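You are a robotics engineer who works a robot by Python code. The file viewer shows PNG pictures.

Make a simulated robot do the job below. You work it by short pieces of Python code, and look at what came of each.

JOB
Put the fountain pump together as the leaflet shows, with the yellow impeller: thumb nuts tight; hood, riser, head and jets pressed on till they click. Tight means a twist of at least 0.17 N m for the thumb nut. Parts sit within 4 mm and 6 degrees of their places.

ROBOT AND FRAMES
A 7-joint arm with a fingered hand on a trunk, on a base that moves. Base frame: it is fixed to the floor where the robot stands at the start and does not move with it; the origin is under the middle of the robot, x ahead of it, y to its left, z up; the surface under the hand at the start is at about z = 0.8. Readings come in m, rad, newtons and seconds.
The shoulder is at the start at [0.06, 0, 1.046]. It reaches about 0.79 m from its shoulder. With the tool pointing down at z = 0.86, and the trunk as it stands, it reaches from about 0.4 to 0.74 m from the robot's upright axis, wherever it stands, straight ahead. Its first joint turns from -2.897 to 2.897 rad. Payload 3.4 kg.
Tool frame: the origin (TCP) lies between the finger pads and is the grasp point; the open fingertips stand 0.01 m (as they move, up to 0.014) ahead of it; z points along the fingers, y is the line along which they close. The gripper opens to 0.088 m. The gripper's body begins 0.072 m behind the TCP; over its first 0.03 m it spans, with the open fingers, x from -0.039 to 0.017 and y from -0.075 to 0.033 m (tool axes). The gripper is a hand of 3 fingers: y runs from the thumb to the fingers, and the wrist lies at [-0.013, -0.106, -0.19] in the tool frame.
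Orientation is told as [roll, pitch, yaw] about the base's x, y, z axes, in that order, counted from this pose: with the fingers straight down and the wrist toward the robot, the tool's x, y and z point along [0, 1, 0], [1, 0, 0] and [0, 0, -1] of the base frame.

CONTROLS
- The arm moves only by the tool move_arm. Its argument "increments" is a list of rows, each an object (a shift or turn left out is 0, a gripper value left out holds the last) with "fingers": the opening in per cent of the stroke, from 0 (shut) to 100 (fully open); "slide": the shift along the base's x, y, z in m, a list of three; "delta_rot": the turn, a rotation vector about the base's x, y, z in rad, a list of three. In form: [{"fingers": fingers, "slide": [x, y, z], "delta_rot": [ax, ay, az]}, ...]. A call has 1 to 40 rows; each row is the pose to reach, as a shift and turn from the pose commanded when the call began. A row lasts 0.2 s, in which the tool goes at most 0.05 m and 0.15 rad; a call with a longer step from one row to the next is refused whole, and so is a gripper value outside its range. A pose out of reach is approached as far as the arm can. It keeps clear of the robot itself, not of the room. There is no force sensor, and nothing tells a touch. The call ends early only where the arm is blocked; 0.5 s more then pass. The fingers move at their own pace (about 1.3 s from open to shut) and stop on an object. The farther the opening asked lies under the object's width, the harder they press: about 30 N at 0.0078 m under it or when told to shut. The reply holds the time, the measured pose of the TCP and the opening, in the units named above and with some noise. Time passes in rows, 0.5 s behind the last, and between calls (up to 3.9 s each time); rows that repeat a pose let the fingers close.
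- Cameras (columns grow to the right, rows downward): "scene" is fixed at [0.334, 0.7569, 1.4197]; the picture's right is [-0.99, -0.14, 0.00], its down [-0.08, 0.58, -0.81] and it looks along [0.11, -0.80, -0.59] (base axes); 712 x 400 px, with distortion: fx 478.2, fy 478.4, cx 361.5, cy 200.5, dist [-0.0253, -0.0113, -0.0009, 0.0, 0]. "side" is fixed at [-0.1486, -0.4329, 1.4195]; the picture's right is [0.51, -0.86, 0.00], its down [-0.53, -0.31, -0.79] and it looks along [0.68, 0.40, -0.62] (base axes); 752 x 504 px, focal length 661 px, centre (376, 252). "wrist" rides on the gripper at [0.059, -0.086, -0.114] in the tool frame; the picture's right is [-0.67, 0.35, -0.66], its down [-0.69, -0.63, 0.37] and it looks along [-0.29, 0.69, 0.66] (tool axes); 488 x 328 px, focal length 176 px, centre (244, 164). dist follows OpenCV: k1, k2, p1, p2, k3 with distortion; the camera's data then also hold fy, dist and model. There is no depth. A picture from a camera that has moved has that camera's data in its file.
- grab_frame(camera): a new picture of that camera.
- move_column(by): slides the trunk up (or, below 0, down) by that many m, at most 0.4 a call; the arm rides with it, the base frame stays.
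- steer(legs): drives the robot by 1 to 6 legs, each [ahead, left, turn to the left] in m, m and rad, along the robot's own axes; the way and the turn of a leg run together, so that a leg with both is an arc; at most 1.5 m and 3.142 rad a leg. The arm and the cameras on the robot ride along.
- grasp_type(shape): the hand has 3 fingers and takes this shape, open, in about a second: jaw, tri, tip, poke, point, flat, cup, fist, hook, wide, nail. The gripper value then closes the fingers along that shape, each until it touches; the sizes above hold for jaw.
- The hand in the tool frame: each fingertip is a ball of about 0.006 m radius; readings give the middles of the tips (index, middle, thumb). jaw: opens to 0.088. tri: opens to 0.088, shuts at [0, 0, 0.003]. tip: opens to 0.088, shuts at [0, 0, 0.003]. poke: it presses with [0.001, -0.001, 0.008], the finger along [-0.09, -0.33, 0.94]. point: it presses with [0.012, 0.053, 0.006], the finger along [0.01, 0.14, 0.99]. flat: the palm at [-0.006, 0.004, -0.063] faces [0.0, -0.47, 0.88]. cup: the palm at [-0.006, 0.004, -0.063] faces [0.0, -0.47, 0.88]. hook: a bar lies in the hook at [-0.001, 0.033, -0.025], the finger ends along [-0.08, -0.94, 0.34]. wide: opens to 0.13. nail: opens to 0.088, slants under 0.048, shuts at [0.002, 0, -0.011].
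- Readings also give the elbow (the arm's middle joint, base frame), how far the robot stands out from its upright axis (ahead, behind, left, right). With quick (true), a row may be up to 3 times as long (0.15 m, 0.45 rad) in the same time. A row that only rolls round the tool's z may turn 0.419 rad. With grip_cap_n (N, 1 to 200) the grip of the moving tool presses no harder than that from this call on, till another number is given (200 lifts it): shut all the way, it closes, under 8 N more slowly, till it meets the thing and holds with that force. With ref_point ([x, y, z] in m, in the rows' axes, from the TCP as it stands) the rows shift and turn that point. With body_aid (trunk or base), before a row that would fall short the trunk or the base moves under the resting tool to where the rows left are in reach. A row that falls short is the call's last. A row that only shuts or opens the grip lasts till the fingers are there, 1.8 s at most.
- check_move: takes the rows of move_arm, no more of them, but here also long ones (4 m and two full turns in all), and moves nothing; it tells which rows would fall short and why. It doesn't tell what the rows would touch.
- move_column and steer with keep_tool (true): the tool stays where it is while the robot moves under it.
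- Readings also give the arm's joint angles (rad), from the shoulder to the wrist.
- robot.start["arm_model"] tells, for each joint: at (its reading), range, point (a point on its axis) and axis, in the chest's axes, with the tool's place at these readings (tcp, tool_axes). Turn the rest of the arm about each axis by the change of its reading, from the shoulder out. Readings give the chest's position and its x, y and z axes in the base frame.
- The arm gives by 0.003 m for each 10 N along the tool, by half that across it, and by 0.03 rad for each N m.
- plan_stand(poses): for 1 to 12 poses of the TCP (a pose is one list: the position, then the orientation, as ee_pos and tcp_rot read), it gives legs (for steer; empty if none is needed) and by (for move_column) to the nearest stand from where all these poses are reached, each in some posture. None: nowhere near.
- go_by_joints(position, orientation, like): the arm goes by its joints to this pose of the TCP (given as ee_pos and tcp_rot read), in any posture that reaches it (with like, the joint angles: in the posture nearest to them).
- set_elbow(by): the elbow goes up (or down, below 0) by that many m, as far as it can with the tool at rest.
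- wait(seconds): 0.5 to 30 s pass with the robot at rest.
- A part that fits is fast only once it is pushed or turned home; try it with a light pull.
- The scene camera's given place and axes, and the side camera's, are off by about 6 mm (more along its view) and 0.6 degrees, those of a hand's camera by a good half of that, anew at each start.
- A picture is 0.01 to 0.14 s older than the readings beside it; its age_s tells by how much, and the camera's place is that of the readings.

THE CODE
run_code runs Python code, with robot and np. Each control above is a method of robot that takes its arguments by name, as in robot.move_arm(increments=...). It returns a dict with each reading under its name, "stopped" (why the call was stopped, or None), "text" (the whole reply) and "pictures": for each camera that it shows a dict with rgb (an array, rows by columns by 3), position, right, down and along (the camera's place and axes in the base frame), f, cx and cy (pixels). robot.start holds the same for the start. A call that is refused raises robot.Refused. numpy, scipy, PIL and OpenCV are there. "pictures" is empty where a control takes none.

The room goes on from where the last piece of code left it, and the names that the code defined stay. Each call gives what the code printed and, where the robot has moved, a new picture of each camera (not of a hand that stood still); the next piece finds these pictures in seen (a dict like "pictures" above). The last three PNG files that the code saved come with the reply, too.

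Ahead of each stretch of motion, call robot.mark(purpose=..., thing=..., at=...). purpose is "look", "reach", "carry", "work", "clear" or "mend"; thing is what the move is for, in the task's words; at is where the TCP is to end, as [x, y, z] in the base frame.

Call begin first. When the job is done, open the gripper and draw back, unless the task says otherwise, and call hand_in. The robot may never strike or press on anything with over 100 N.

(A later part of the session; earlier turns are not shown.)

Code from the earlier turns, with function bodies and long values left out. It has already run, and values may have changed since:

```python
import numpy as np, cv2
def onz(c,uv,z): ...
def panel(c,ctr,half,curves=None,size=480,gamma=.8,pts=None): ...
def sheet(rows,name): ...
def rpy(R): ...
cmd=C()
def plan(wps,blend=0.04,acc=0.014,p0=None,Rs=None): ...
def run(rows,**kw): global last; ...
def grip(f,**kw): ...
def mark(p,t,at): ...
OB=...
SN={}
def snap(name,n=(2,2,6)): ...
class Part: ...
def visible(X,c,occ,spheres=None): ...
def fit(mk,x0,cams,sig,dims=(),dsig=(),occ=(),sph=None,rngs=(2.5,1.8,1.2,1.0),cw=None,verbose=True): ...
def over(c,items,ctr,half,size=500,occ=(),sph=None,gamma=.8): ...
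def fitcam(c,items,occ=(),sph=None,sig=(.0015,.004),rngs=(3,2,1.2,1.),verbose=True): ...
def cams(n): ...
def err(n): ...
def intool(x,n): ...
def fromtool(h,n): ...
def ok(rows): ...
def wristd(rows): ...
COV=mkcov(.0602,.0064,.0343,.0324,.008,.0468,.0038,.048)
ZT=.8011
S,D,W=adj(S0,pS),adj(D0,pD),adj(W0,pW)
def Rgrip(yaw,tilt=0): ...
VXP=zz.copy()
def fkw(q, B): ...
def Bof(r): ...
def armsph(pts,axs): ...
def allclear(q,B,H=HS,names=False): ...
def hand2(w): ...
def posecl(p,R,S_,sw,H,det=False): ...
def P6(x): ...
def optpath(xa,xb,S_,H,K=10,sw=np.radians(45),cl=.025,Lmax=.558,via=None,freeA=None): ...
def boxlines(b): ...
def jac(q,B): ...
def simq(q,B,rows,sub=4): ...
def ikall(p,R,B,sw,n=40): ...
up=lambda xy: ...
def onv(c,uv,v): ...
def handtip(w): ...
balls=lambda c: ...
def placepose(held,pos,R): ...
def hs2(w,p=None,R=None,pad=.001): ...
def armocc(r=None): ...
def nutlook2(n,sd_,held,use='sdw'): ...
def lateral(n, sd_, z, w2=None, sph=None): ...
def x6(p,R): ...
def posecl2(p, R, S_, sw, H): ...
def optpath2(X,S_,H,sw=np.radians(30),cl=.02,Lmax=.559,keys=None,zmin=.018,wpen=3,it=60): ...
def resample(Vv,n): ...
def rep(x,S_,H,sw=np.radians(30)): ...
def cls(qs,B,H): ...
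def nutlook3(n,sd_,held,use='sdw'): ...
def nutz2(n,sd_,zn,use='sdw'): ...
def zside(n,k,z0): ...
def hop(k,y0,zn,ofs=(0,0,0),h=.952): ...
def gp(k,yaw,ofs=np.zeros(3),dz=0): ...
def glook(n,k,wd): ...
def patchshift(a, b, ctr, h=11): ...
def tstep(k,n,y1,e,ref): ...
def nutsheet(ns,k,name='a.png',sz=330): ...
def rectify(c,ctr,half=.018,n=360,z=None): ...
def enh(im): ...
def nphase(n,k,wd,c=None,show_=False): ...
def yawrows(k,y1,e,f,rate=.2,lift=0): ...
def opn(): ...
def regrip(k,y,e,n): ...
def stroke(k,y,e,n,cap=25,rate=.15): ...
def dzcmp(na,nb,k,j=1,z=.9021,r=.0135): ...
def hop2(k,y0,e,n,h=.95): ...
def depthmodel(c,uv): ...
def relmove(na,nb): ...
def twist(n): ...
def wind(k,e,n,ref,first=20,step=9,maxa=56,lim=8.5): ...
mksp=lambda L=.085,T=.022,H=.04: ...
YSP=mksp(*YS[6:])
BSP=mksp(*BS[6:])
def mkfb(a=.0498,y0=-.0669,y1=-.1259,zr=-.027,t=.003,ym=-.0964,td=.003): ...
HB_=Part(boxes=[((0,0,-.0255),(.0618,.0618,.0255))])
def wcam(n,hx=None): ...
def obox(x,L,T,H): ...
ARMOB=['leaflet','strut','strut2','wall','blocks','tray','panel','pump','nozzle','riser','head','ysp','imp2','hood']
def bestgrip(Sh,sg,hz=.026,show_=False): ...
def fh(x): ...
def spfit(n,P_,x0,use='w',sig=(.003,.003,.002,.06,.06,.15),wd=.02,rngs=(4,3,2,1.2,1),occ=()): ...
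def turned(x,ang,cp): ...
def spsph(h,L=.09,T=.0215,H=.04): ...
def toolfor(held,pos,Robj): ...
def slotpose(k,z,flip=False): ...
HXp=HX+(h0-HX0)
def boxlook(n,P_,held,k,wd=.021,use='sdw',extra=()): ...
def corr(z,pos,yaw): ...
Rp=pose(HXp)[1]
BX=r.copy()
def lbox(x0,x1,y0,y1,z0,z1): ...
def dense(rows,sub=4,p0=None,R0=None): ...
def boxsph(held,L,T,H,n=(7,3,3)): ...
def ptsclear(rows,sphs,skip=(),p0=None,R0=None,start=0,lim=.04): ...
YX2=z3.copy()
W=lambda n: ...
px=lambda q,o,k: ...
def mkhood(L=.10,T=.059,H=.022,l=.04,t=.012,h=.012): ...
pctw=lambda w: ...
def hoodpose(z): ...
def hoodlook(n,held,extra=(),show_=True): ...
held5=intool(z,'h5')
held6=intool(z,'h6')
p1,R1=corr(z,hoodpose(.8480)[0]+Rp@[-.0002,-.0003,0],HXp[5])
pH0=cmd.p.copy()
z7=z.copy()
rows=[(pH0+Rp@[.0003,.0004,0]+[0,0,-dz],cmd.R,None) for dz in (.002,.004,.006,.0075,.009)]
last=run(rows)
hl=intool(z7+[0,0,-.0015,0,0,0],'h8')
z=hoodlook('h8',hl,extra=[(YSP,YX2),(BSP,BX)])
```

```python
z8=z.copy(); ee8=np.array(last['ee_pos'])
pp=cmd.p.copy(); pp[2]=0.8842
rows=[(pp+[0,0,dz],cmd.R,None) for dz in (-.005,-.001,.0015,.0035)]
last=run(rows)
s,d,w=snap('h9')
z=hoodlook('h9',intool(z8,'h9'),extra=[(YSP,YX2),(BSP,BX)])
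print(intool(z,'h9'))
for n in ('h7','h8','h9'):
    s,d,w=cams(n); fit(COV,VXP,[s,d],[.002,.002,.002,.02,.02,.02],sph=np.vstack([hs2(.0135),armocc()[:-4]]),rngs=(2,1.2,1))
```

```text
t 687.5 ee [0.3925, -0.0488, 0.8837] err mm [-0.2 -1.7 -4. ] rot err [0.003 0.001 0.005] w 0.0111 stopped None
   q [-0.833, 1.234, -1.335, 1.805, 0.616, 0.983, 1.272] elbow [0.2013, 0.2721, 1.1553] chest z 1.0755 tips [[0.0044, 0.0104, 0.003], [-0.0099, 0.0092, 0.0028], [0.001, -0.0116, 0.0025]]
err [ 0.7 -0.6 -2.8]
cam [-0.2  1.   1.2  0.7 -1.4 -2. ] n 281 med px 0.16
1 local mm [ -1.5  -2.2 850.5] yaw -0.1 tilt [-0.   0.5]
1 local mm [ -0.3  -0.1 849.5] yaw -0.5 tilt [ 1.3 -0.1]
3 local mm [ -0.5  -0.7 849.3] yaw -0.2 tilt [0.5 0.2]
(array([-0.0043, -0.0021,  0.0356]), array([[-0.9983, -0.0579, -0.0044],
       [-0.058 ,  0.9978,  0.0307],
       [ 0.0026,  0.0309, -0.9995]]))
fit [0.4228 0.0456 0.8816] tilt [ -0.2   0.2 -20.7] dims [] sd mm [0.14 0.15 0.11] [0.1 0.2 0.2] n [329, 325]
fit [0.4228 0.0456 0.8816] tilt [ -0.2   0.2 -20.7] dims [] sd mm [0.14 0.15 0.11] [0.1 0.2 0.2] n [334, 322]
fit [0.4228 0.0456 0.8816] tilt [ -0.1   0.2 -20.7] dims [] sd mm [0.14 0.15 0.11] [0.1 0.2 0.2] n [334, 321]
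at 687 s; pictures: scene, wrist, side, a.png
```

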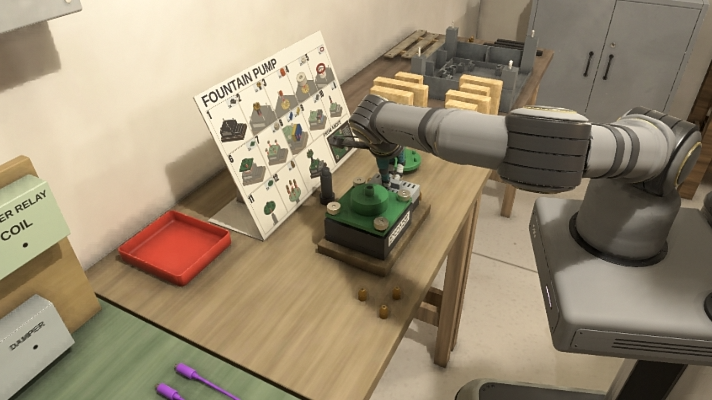

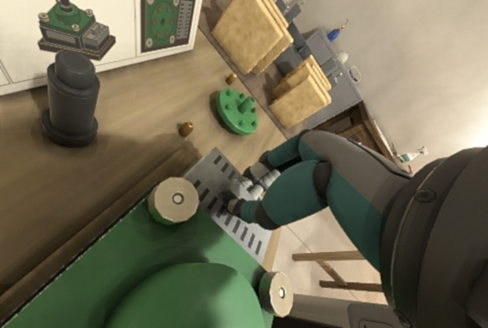

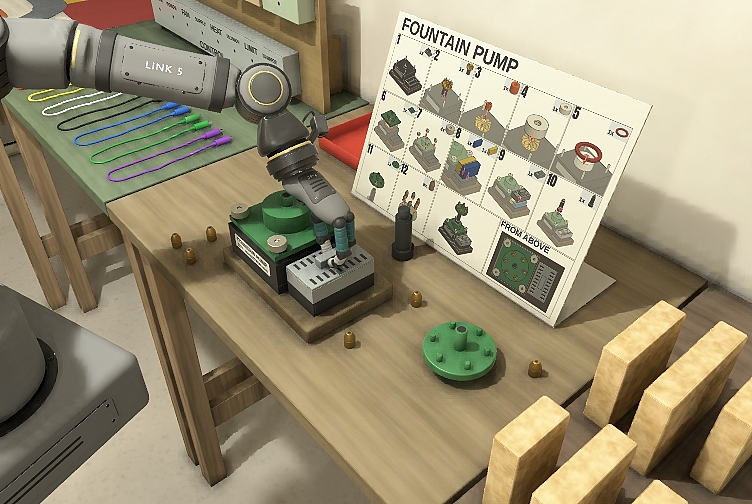

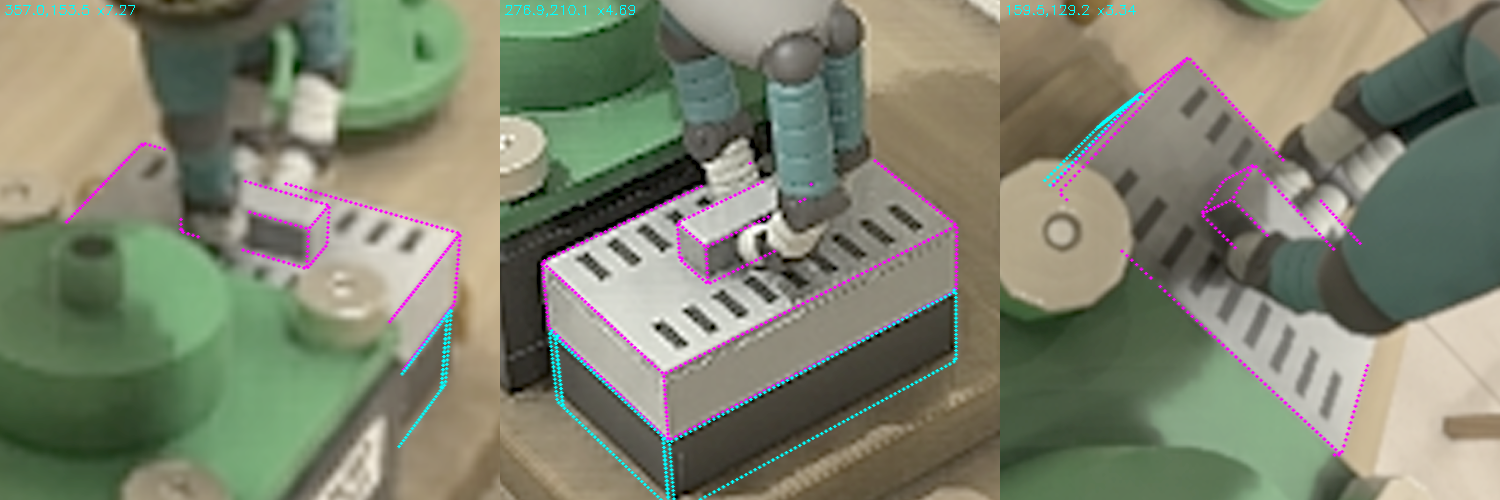

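```python
HDF=z.copy(); OB['hood']=obox(HDF,.1,.059,.037); ARMOB.append('hood')
s,d,w=cams('h9')
rc=np.array([.5323,-.0765,.843]); hc2=np.array([.3812,-.2383,.825])
sheet([[panel(c,rc,.055,size=500,gamma=.6) for c in (s,d,w)],[panel(c,hc2,.06,size=500,gamma=.8) for c in (s,d,W('a1'))]],'a.png')
sheet([[panel(W(n),rc,.055,size=500,gamma=.6) for n in ('h2','y0','y1')],[panel(W(n),hc2,.06,size=500,gamma=.8) for n in ('a0','b2','h9')]],'b.png')
```

```text
at 687 s; pictures: a.png, b.png
```

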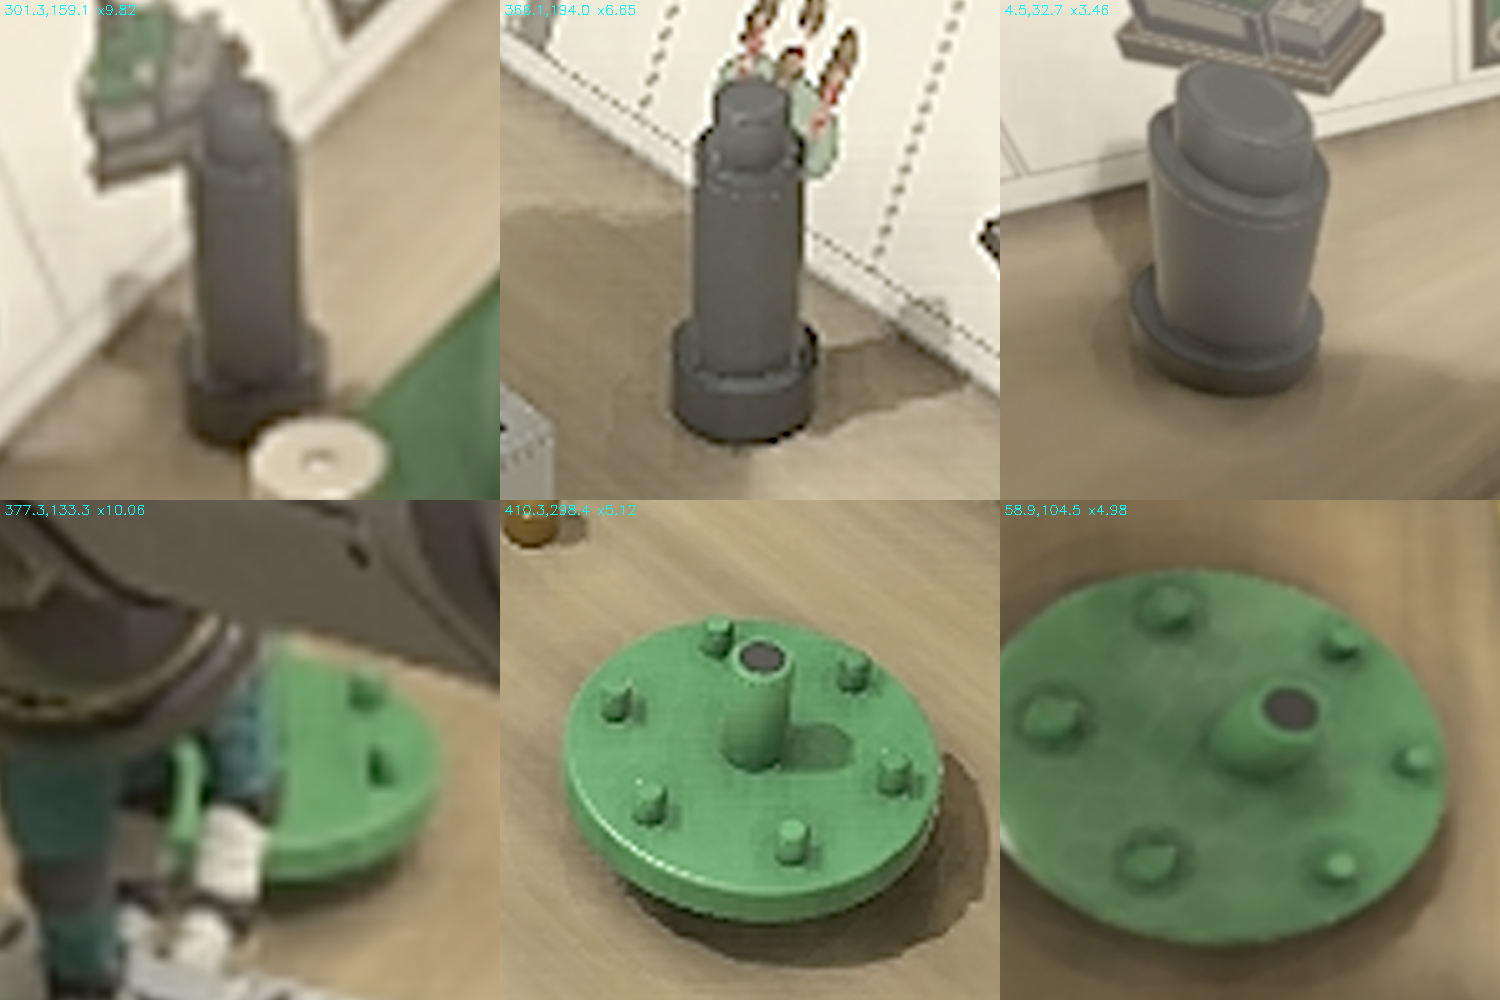

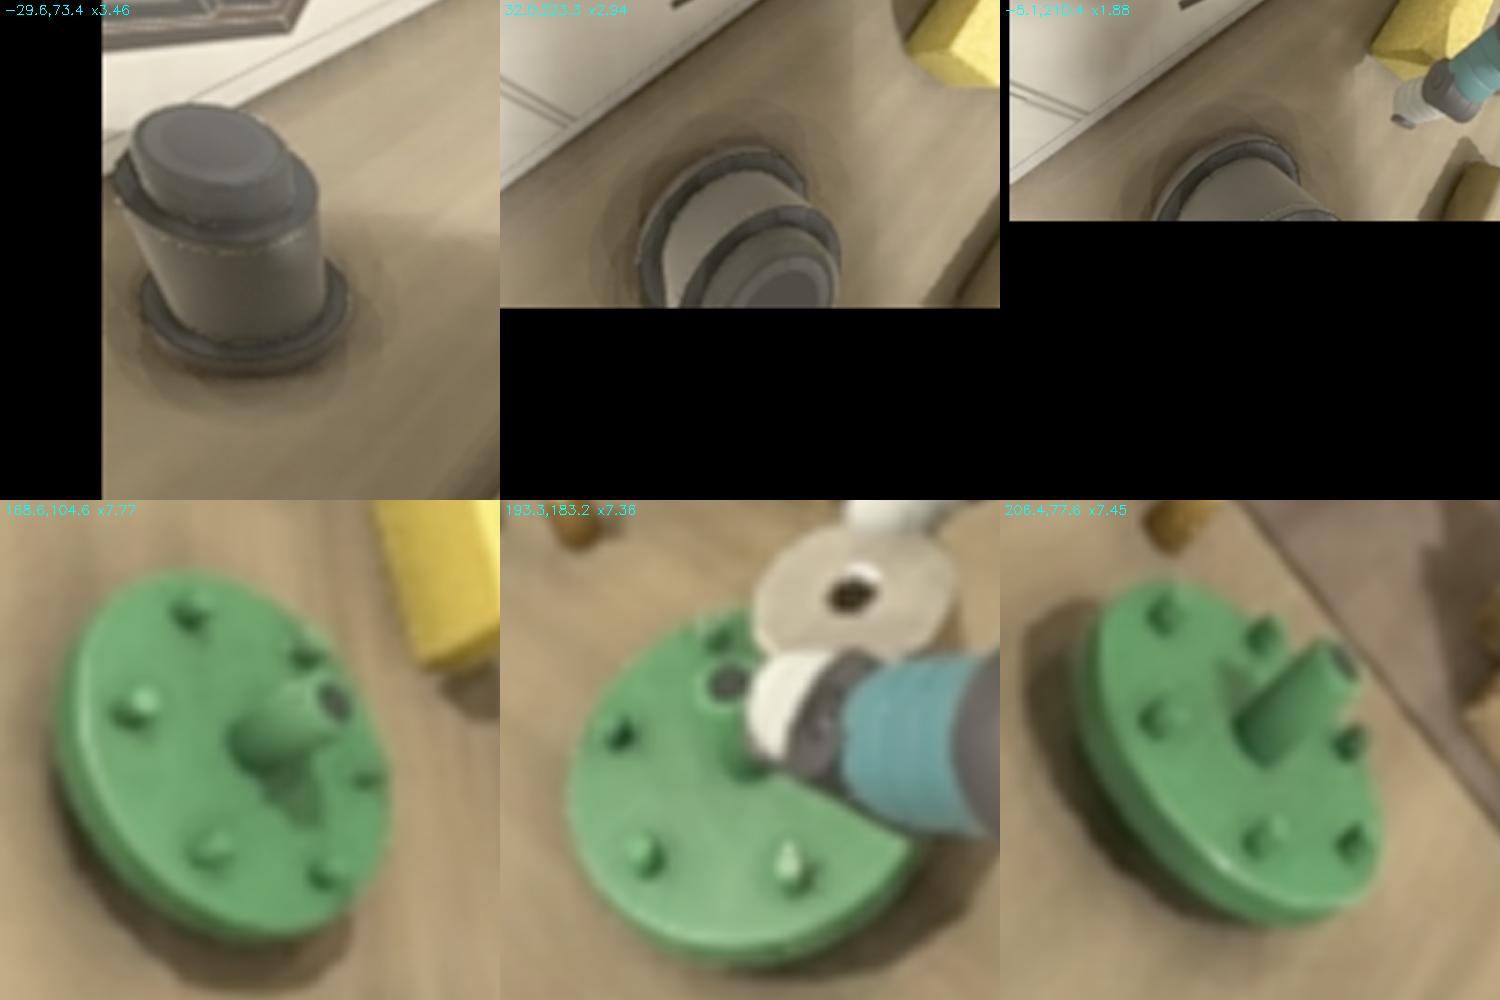

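```python
def mkris(rc=.0162,hc=.014,rt=.012,ht=.070,rs=.008,H=.084):
    return Part(revs=[(0,0,[(0,0),(rc,0),(rc,hc),(rt,hc),(rt,ht),(rs,ht),(rs,H),(0,H)],[1,2,4,6],[1,3,5])])
cc=[S,d,w,W('h2'),W('h5'),W('y0')]
rz=fit(mkris,[.5323,-.0765,ZT],cc,[.002,.002,.0002],dims=[.0162,.014,.012,.070,.008,.084],dsig=[.001,.003,.001,.003,.001,.003],rngs=(4,3,2,1.2,1))
RIS=mkris(*rz[6:]); RX=rz[:6].copy()
sheet([[over(c,[(RIS,RX)],rc,.055,size=500,gamma=.6) for c in cc[:3]],[over(c,[(RIS,RX)],rc,.055,size=500,gamma=.6) for c in cc[3:]]],'a.png')
pk=[(718,628),(855,663),(895,765),(793,830),(652,793),(617,693)]
P=np.array([onz(d,px((q[0]-500,q[1]-500),(410.3,298.4),5.12),.834) for q in pk]).reshape(6,3); c0=P.mean(0); print(c0, np.linalg.norm(P-c0,axis=1), np.degrees(np.arctan2(*(P-c0)[:,1::-1].T)))
```

```text
fit [ 0.5335 -0.0757  0.8011] tilt [0. 0. 0.] dims [0.0165 0.0138 0.0126 0.0706 0.0092 0.0818] sd mm [0.04 0.05 0.18] [0. 0. 0.] n [97, 166, 126, 111, 97, 118]
[ 0.3805 -0.2392  0.834 ] [0.0337 0.0339 0.034  0.0329 0.0334 0.0339] [  40.581   -20.456   -80.2623 -139.4213  159.6828  101.5138]
at 687 s; pictures: a.png
```

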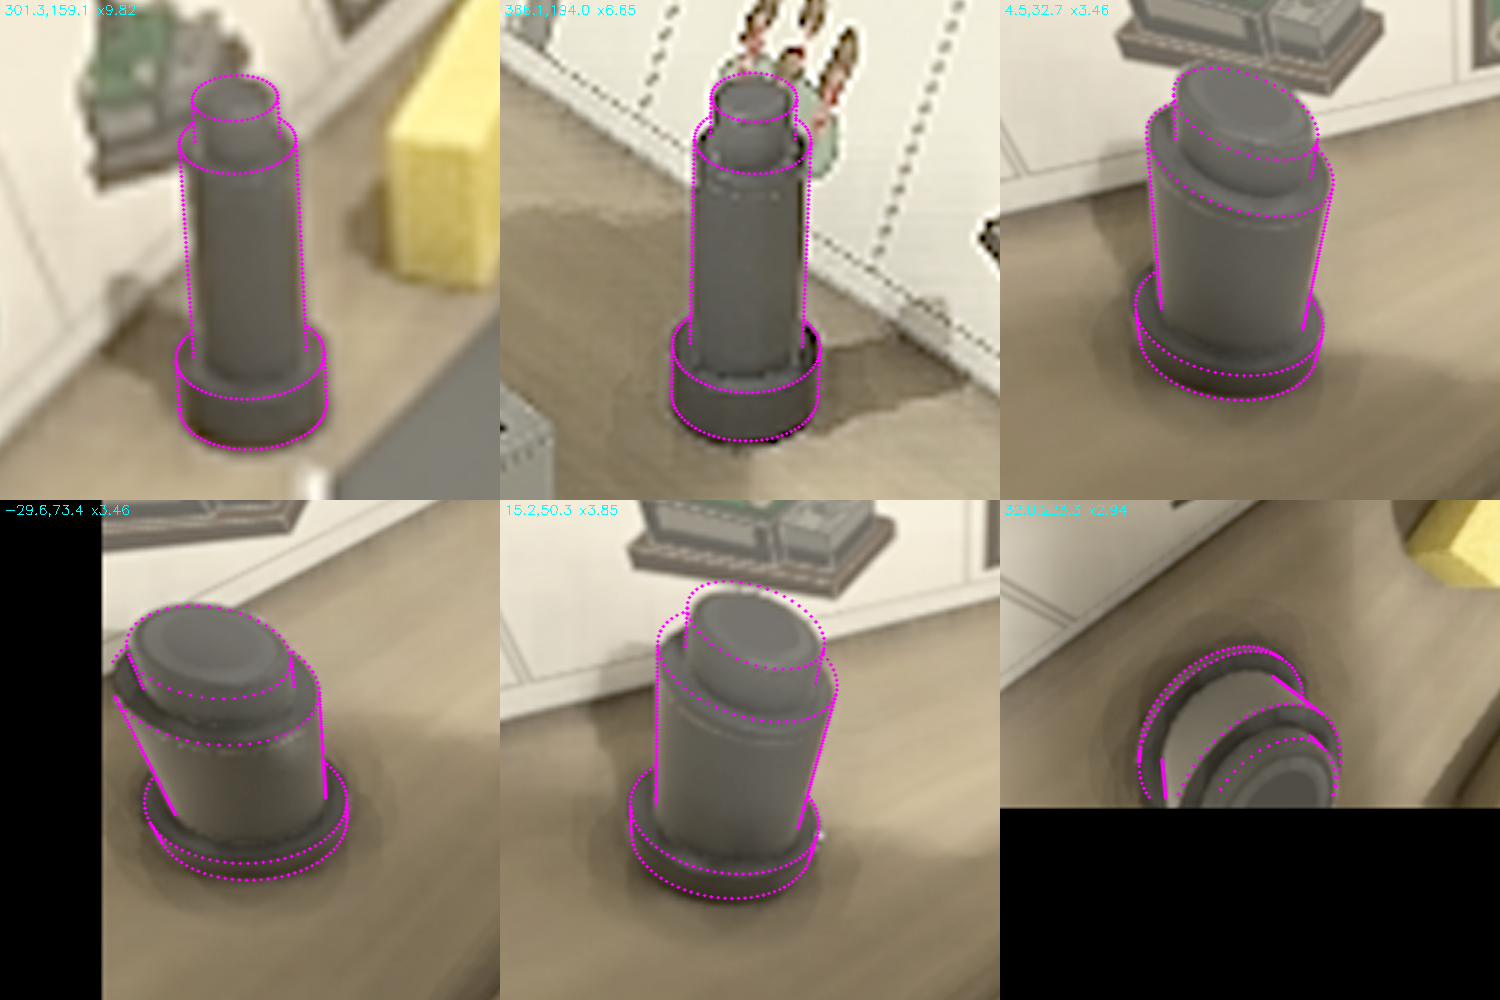

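```python
cc=[S,cams('y0')[0],cams('h0')[1],d,SN['h9']['w2'],SN['h2']['w2'],SN['h5']['w2']]
rz=fit(mkris,[.5330,-.0760,ZT],cc,[.002,.002,.0002],dims=[.016,.014,.012,.068,.0083,.0815],dsig=[.0005,.002,.0005,.001,.0005,.001],rngs=(2,1.2,1))
RIS=mkris(*rz[6:]); RX=rz[:6].copy()
def mkhead(R=.045,z0=.015,z1=.025,rs=.0075,H=.055,rp=.034,r=.0036,h=.008):
    revs=[(0,0,[(0,0),(.013,0),(.013,z0),(R,z0),(R,z1),(rs,z1),(rs,H),(0,H)],[3,4,6],[3,5])]
    for k in range(6): revs.append((rp*np.cos(k*np.pi/3),rp*np.sin(k*np.pi/3),[(0,z1),(r,z1),(r,z1+h),(0,z1+h)],[2],[1]))
    return Part(revs=revs)
c2=[cams('y0')[0],cams('h0')[1],W('a1'),W('a0'),W('h9'),W('h2')]
gz=fit(mkhead,[.3812,-.2383,ZT,0,0,np.radians(-19.7)],c2,[.002,.002,.0002,.001,.001,.03],dims=[.045,.015,.025,.0075,.055,.034,.0036,.008],dsig=[.001,.002,.002,.0005,.002,.001,.0005,.001],rngs=(3,2,1.2,1))
HEAD=mkhead(*gz[6:]); GX=gz[:6].copy()
sheet([[over(c,[(RIS,RX)],rc,.055,size=500,gamma=.6) for c in (cc[1],cc[3],cc[4])],[over(c,[(HEAD,GX)],hc2,.06,size=500) for c in c2[:3]]],'a.png')
```

```text
fit [ 0.5327 -0.0757  0.8008] tilt [-0. -0.  0.] dims [0.0169 0.0148 0.0125 0.0684 0.0087 0.0816] sd mm [0.04 0.06 0.17] [0. 0. 0.] n [95, 92, 161, 158, 127, 115, 128]
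fit [ 0.3808 -0.2389  0.8011] tilt [ -0.  -0. -20.] dims [0.0447 0.015  0.0245 0.0072 0.0545 0.0345 0.003  0.0097] sd mm [0.07 0.07 0.2 ] [0.1 0.1 0.2] n [170, 363, 198, 193, 200, 207]
at 687 s; pictures: a.png
```

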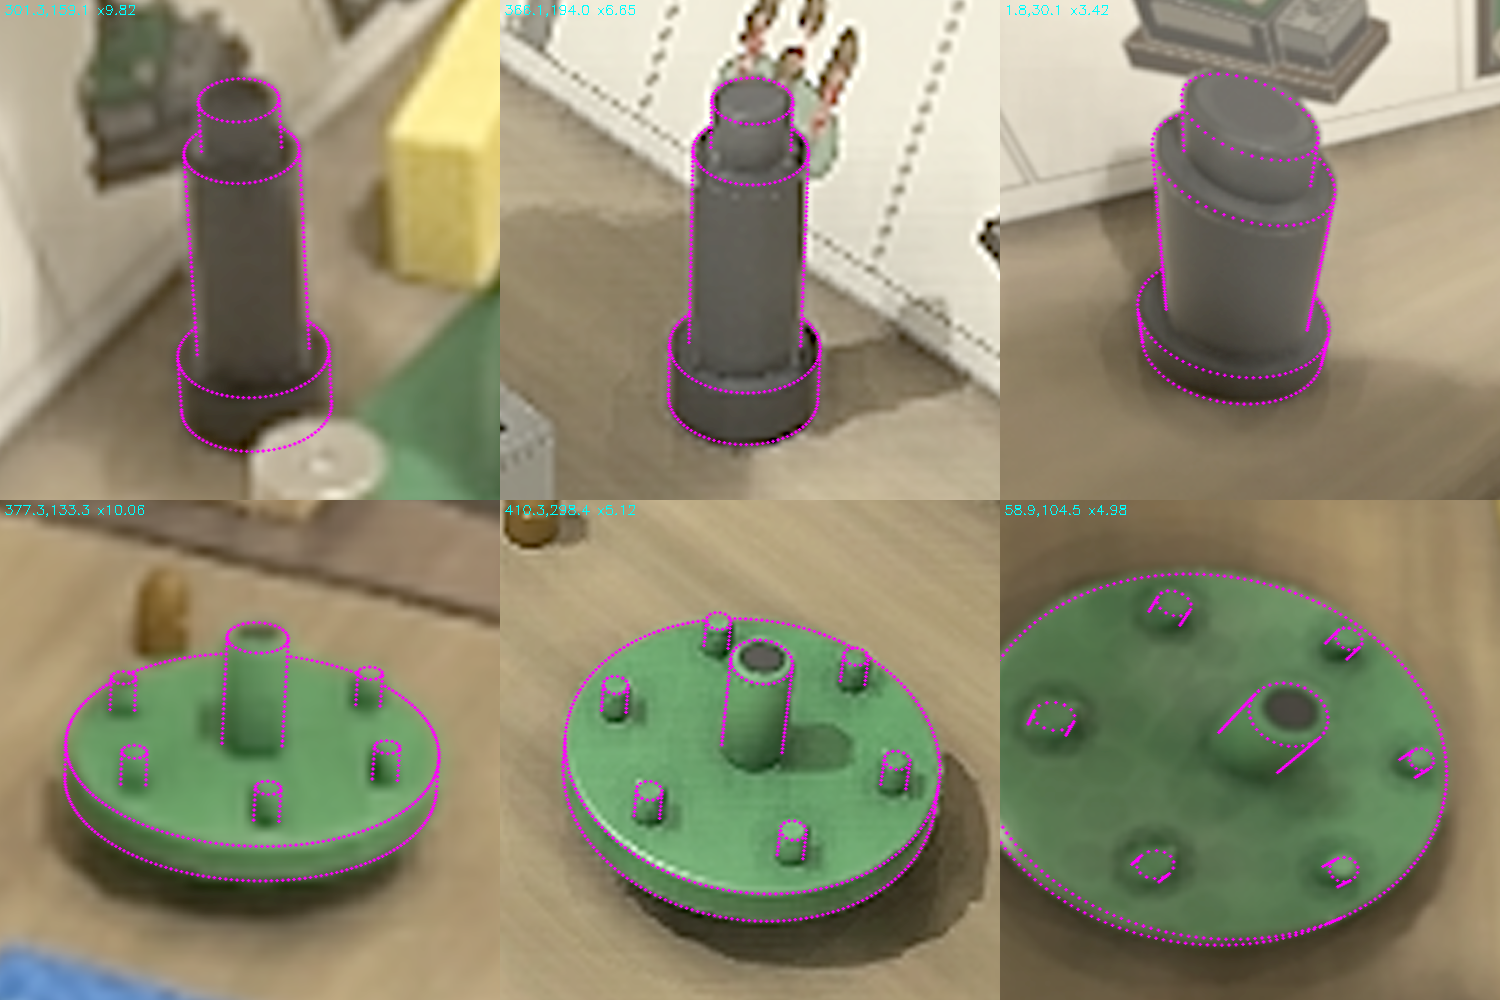

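```python
RX[2]=ZT; GX[2]=ZT
for k in ('blue','yellow'): OB.pop(k)
OB['hood']=obox(HDF,.1,.059,.024); OB['hhandle']=obox(HDF+[0,0,.024,0,0,0],.04,.0135,.013)
RR=Rgrip(-65,0); pgR=RX[:3]+[0,0,.057]+RR@[.002,-.001,0]
pr=cmd.p.copy(); pr[2]=.8842
rows=[(pr,cmd.R,pctw(.028))]+plan([dict(p=pr+[0.002,-.002,.04],b=.02,v=.03),dict(p=pgR+[-.02,0,.075],R=RR,f=pctw(.046),b=.03),dict(p=pgR+[0,0,.03],R=RR,v=.02)],p0=pr)
print(len(rows),ok(rows),wristd(rows))
print(ptsclear(rows[:4],hand2(.028)));print(ptsclear(rows,hand2(.046),start=4))
r2=rows+plan([dict(p=pgR)],p0=rows[-1][0],Rs=RR)
qs=simq(last['joint angles'],Bof(last),r2); print(qs[::3].round(2)); print(cls(qs,Bof(last),hand2(.046)), allclear(qs[-1],Bof(last),hand2(.046),True))
```

```text
12 True (np.float64(0.408), np.float64(0.478))
{'hood': (0.0013, 0, 24), 'pump': (0.0039, 0, 27), 'hhandle': (0.0044, 1, 24), 'nozzle': (0.0157, 0, 33), 'nut1': (0.0214, 3, 24), 'fbox': (0.0271, 0, 24), 'nut3': (0.0302, 0, 30)}
{'riser': (0.0014, 11, 0), 'nut1': (0.0157, 4, 24), 'nozzle': (0.0279, 4, 27), 'pump': (0.0292, 4, 24), 'hhandle': (0.0376, 4, 24)}
[[-0.85  1.24 -1.34  1.81  0.62  0.98  1.28]
 [-0.82  1.16 -1.39  1.75  0.57  0.98  1.15]
 [-0.67  1.06 -1.26  1.62  0.58  0.76  0.81]
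 [-0.51  1.07 -1.12  1.48  0.61  0.66  0.63]
 [-0.47  1.15 -1.08  1.42  0.64  0.62  0.66]]
[-0.002  0.003  0.023  0.027  0.03   0.032  0.037  0.038  0.032  0.016  0.003  0.002  0.002  0.002  0.002] ({'leaflet': (np.float64(0.031), 26), 'strut2': (np.float64(0.049), 26), 'nozzle': (np.float64(0.039), 59), 'riser': (np.float64(0.002), 19)}, np.float64(0.0478))
at 687 s; pictures: scene, wrist, side
```

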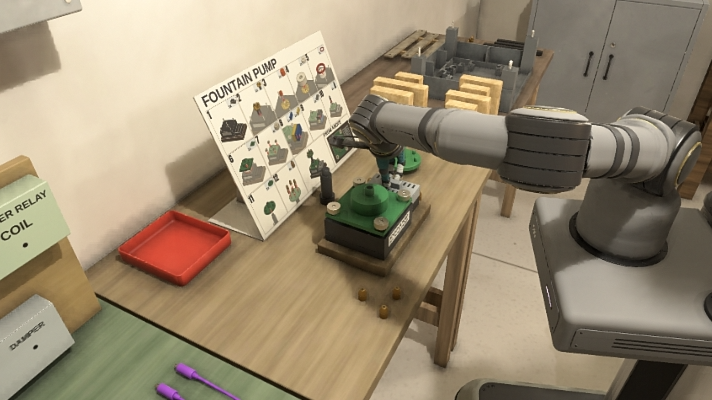

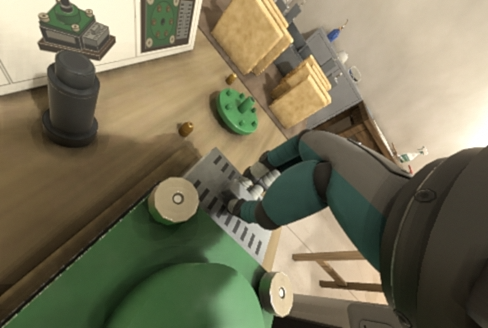

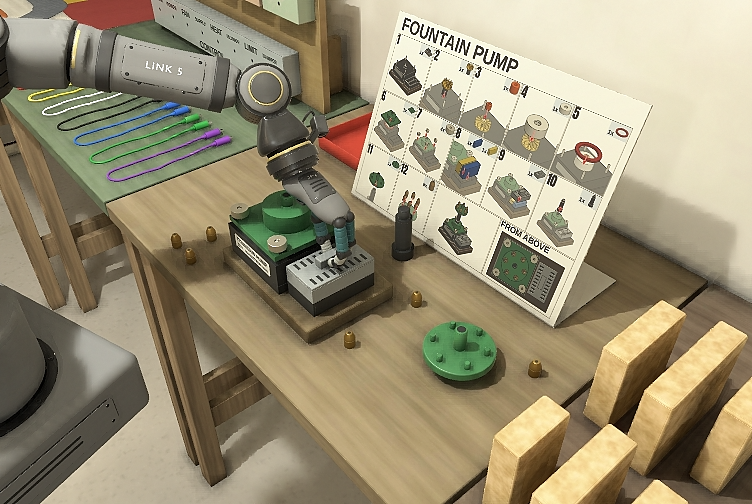

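```python
rows=[(pr,cmd.R,pctw(.024))]+plan([dict(p=pr+[0.002,-.002,.04],b=.02,v=.03),dict(p=pgR+[-.012,0,.078],R=RR,f=pctw(.046),b=.03),dict(p=pgR+[0,0,.03],R=RR,v=.02)],p0=pr)
assert ok(rows)
mark('reach','riser',pgR)
last=run(rows)
s,d,w=snap('r0'); print(err('r0'))
rx=fit(RIS,RX,[w],[.002,.002,.001,.003,.003],sph=hs2(0.046),rngs=(4,3,2,1.2,1))
print(intool(rx,'r0')[0], intool(RX,'r0')[0])
sheet([[over(c,[(RIS,rx)],rc,.06,size=500,gamma=.6,sph=hs2(.046)) for c in (s,d,w)]],'a.png')
```

```text
t 690.4 ee [0.5344, -0.0751, 0.8878] err mm [ 0.3 -1.1 -0.3] rot err [-0.001  0.004  0.001] w 0.0468 stopped None
   q [-0.457, 1.121, -1.065, 1.407, 0.592, 0.644, 0.668] elbow [0.2395, 0.1913, 1.1719] chest z 1.0756 tips [[0.0052, 0.0292, 0.0041], [-0.0091, 0.0281, 0.0031], [0.001, -0.0299, 0.0026]]
[-0.     -0.0001  0.0003]
fit [ 0.5319 -0.0757  0.8012] tilt [ 0.1 -0.   0. ] dims [] sd mm [0.15 0.33 0.53] [0.2 0.1 0. ] n [135]
[-0.0023  0.0008  0.0872] [-0.0015  0.0012  0.0873]
at 690 s; pictures: scene, wrist, side, a.png
```

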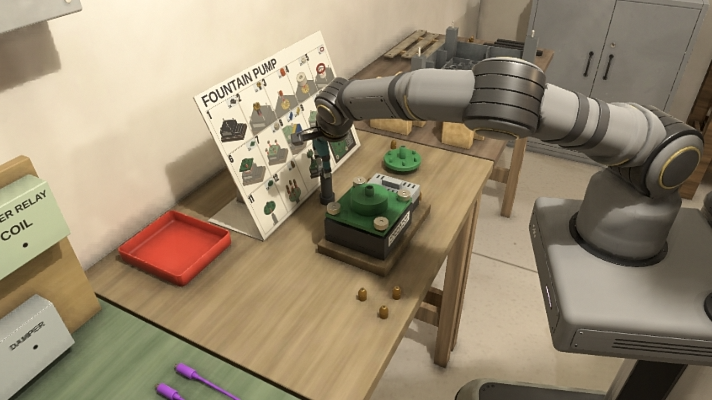

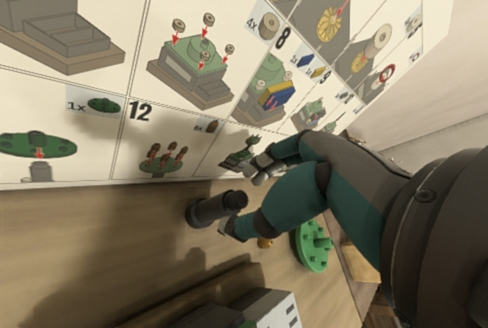

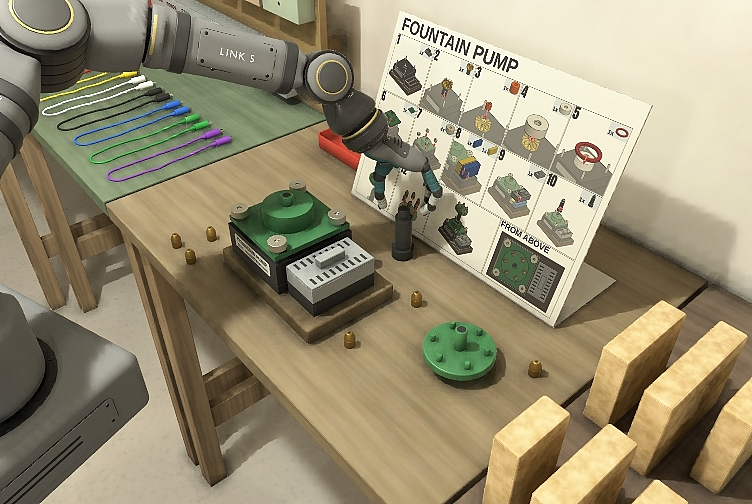

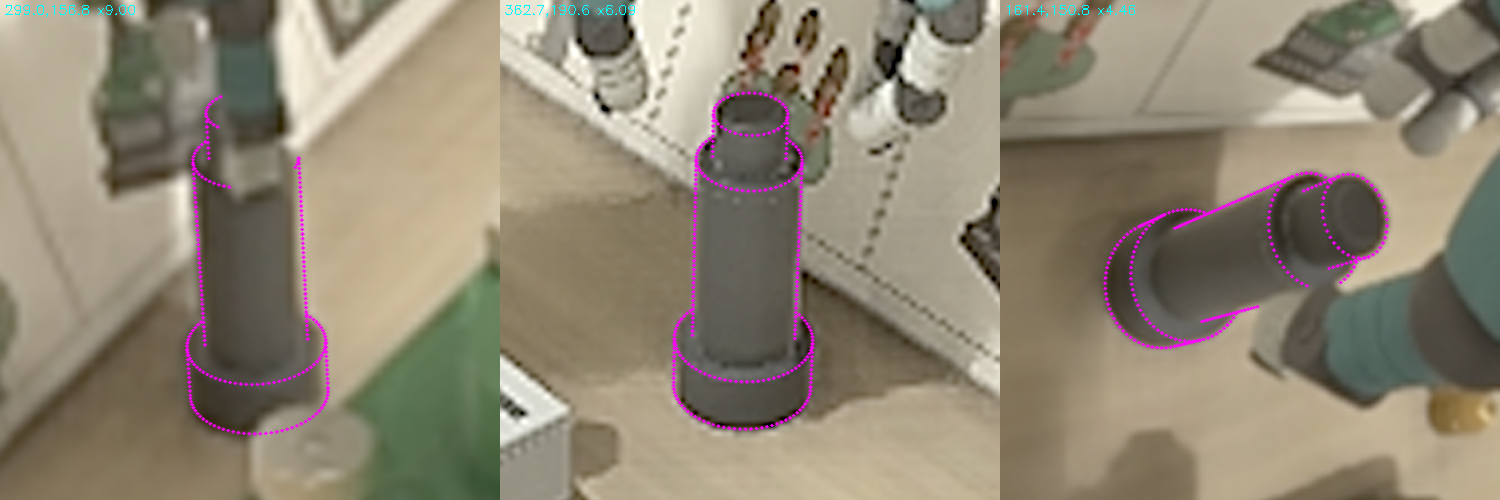

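```python
rows=plan([dict(p=cmd.p+[0,0,-.032],v=.014,f=pctw(.034))])
last=run(rows)
last=grip(pctw(.0195),grip_cap_n=25)
s,d,w=snap('r1'); print(err('r1'))
rx=fit(RIS,RX,[s,d,w],[.002,.002,.001,.03,.03],sph=hs2(0.0225),rngs=(3,2,1.2,1))
print(intool(rx,'r1'))
sheet([[over(c,[(RIS,rx)],rc,.06,size=500,gamma=.6,sph=hs2(.0225)) for c in (s,d,w)]],'a.png')
```

```text
t 691.5 ee [0.5339, -0.0746, 0.8558] err mm [-0.2 -0.6 -0.3] rot err [0.    0.002 0.001] w 0.0321 stopped None
   q [-0.447, 1.194, -1.044, 1.405, 0.653, 0.595, 0.663] elbow [0.244, 0.1903, 1.1577] chest z 1.0755 tips [[0.0048, 0.0236, 0.004], [-0.0091, 0.0227, 0.0023], [0.0002, -0.023, 0.0036]]
t 692.9 ee [0.5339, -0.0745, 0.8559] err mm [-0.2 -0.5 -0.2] rot err [0.    0.002 0.001] w 0.021 stopped None
   q [-0.447, 1.192, -1.045, 1.405, 0.653, 0.595, 0.663] elbow [0.244, 0.1903, 1.1577] chest z 1.0755 tips [[0.005, 0.015, 0.0027], [-0.0099, 0.0172, 0.0032], [-0.0008, -0.0168, 0.0022]]
[-0.0002 -0.0004  0.0005]
fit [ 0.5321 -0.0757  0.8012] tilt [0.  0.3 0. ] dims [] sd mm [0.15 0.18 0.2 ] [0.2 0.2 0. ] n [68, 148, 107]
(array([-0.002 ,  0.0006,  0.0553]), array([[ 0.9059,  0.4234,  0.003 ],
       [ 0.4234, -0.9059, -0.0004],
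       [ 0.0026,  0.0016, -1.    ]]))
at 693 s; pictures: scene, wrist, side, a.png
```

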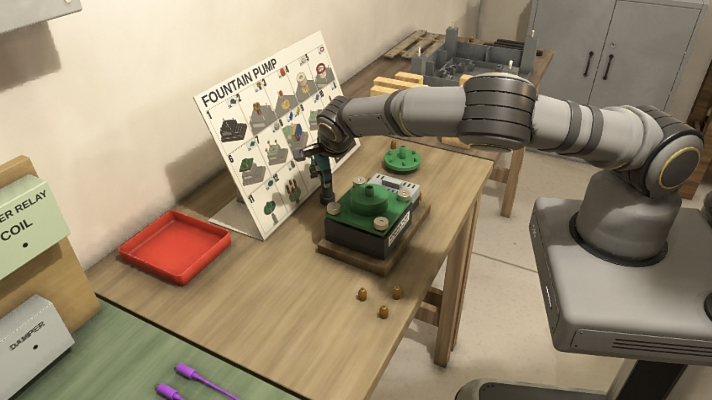

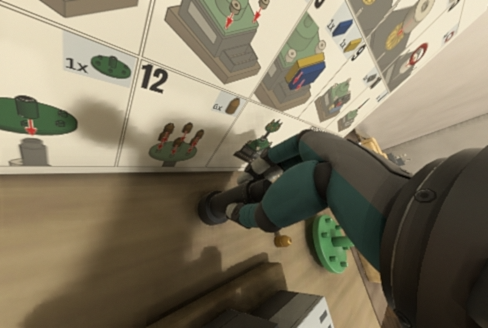

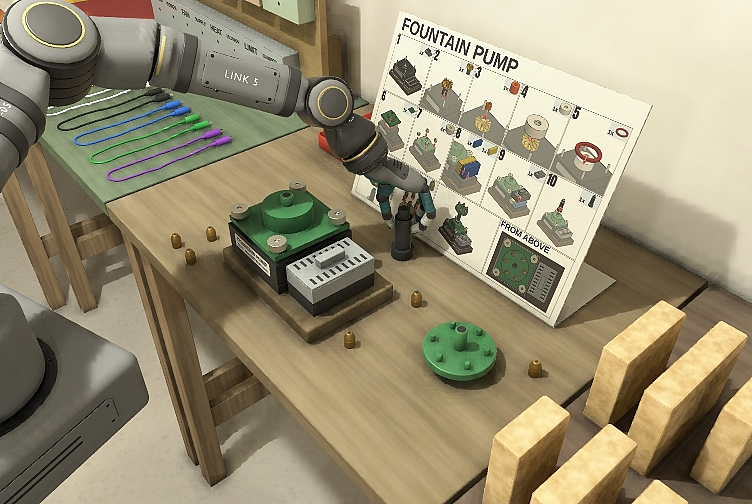

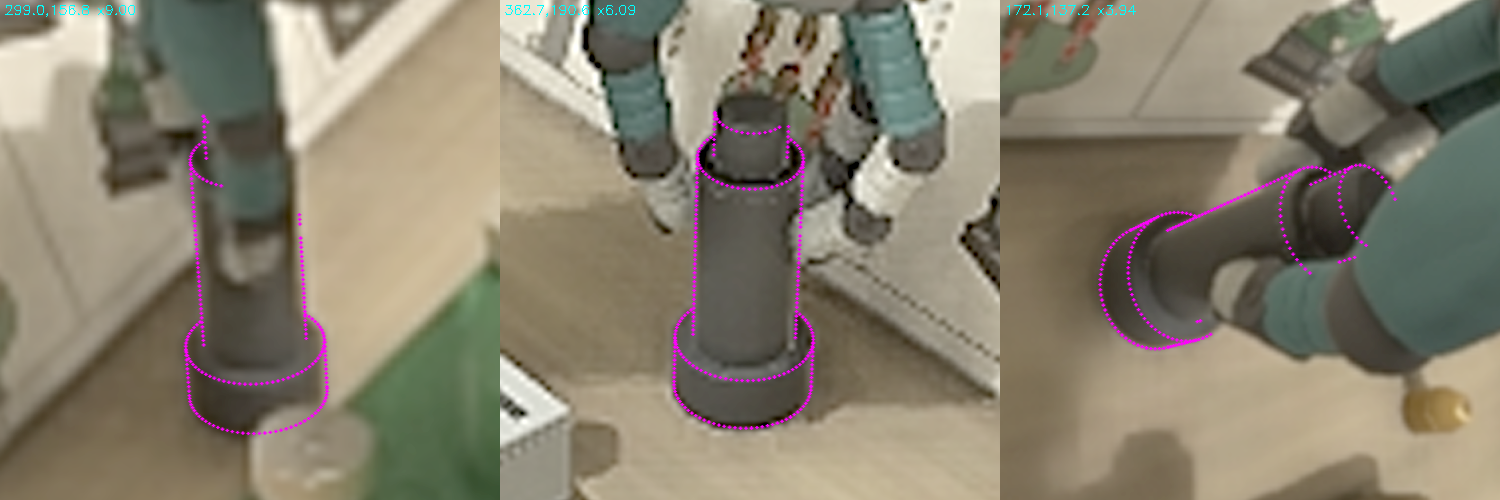

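```python
heldR=intool(np.r_[rx[:2],ZT,0,0,0],'r1')
OB.pop('riser'); ARMOB.remove('riser')
NZ=np.array([VXP[0],VXP[1],0.]); print(NZ)
RR=Rgrip(-65,0)
tgt=lambda zb: NZ+[0,0,zb]-RR@heldR[0]
rows=plan([dict(p=cmd.p+[-.008,.006,.10],b=.05),dict(p=tgt(.965)+[.01,-.01,0],b=.03),dict(p=tgt(.9345),v=.014)])
cyl=np.array([[heldR[0][0],heldR[0][1],heldR[0][2]-h,r] for h,r in [(.0,.0),(.007,.017),(.03,.0125),(.06,.0125)]]+[[heldR[0][0]+.017*np.cos(a),heldR[0][1]+.017*np.sin(a),heldR[0][2],0] for a in np.arange(8)*np.pi/4])
print(len(rows),ok(rows),wristd(rows)); print(ptsclear(rows,cyl[[0,2,3,4,5,6,7,8,9,10,11]],start=1)); print(ptsclear(rows,hand2(.022)))
r2=rows+[(tgt(.914),RR,None)]
qs=simq(last['joint angles'],Bof(last),r2); print(qs[::3].round(2),qs[-1].round(2))
p,R,pts,axs=fkw(qs[-2],Bof(last)); A=np.vstack([armsph(pts,axs),hs2(.022,p,R)])
X=np.array([NZ+[0,0,zz] for zz in (.915,.93,.945,.96)]); print(visible(X,d,[],A),visible(X,s,[],A))
```

```text
[0.4232 0.0457 0.    ]
11 True (np.float64(0.376), np.float64(0.478))
{'nozzle': (0.0055, 10, 0), 'table': (0.0165, 1, 0), 'nut1': (0.0247, 4, 8), 'bplate': (0.0301, 1, 4), 'leaflet': (0.0345, 1, 4), 'pump': (0.036, 4, 8)}
{'leaflet': (0.0345, 0, 7), 'nozzle': (0.0388, 0, 40)}
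[[-0.47  1.17 -1.06  1.42  0.65  0.6   0.66]
 [-0.63  0.98 -1.22  1.53  0.55  0.74  0.64]
 [-1.07  0.84 -1.48  1.82  0.45  0.8   0.72]
 [-1.25  0.85 -1.55  1.95  0.44  0.78  0.78]] [-1.24  0.88 -1.48  1.99  0.48  0.72  0.79]
[ True  True  True  True] [ True  True  True  True]
at 693 s; pictures: scene, wrist, side
```

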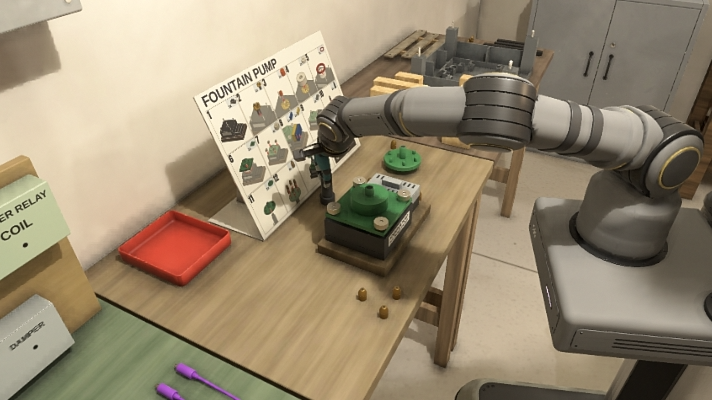

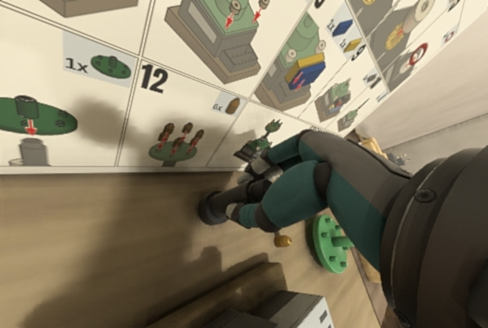

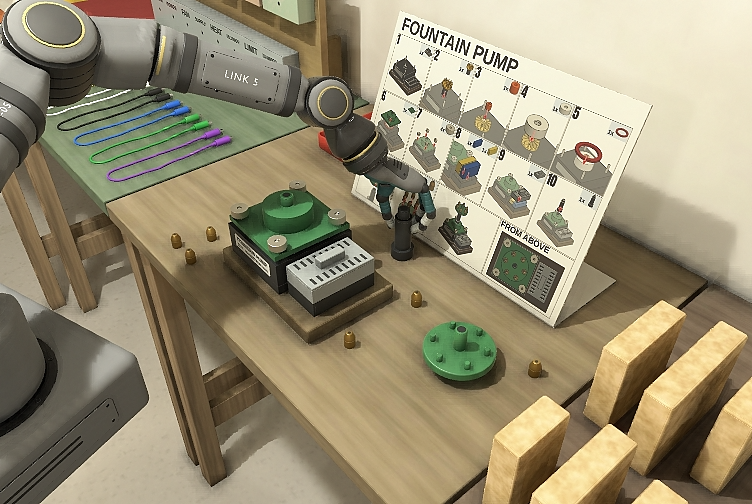

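```python
mark('carry','riser',tgt(.914))
last=run(rows)
def stacklook(n,P_,held,refs,ax,wd,zc,half=.05,sig=(.002,.002,.003,.04,.04),show_=True,x0=None,rngs=(4,3,2,1.2,1)):
    s,d,w=snap(n);print('err',(err(n)*1e3).round(1));sph=np.vstack([hs2(wd),armocc()[:-4]])
    if x0 is None: x0=fromtool(held,n)
    w2=fitcam(w,refs,[(P_,x0),(HB_,HXp)],hs2(wd),sig=(.0012,.003));SN[n]['w2']=w2
    for cc in ([s,d],[w2],[s,d,w2]):
        z=fit(P_,x0,cc,list(sig),sph=sph,occ=refs,rngs=rngs,verbose=False)
        print(len(cc),'off mm',((z[:2]-ax[:2])*1e3).round(1),'z',z[2].round(4),'rot',np.degrees(z[3:6]).round(1))
    ctr=np.r_[ax[:2],zc]
    if show_: sheet([[over(c,[(P_,z)]+list(refs),ctr,half,500,sph=sph,gamma=.65) for c in (s,d,w2)]],'a.png')
    return z
z=stacklook('r2',RIS,heldR,[(COV,VXP)],NZ,.022,.95)
print(intool(z,'r2'))
```

```text
t 695.8 ee [0.4238, 0.0462, 0.9903] err mm [-0.9 -0.9  0.3] rot err [0.002 0.003 0.003] w 0.0202 stopped None
   q [-1.248, 0.853, -1.531, 1.963, 0.447, 0.768, 0.777] elbow [0.1019, 0.2886, 1.243] chest z 1.076 tips [[0.005, 0.015, 0.0027], [-0.0084, 0.0154, 0.0032], [-0.0001, -0.0168, 0.0036]]
err [-0.3  0.4  0.7]
cam [-0.5  0.4  1.   0.  -1.2 -0.4] n 278 med px 0.22
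2 off mm [0.8 0.9] z 0.9351 rot [-0.7 -1.1  0.1]
1 off mm [1.4 1.4] z 0.9353 rot [ 1.  -2.9  0.1]
3 off mm [0.9 0.9] z 0.9352 rot [-0.6 -1.4  0.1]
(array([-0.0007,  0.0006,  0.0554]), array([[ 0.9057,  0.4235, -0.0175],
       [ 0.4232, -0.9059, -0.0185],
       [-0.0236,  0.0093, -0.9997]]))
at 696 s; pictures: scene, wrist, side, a.png
```

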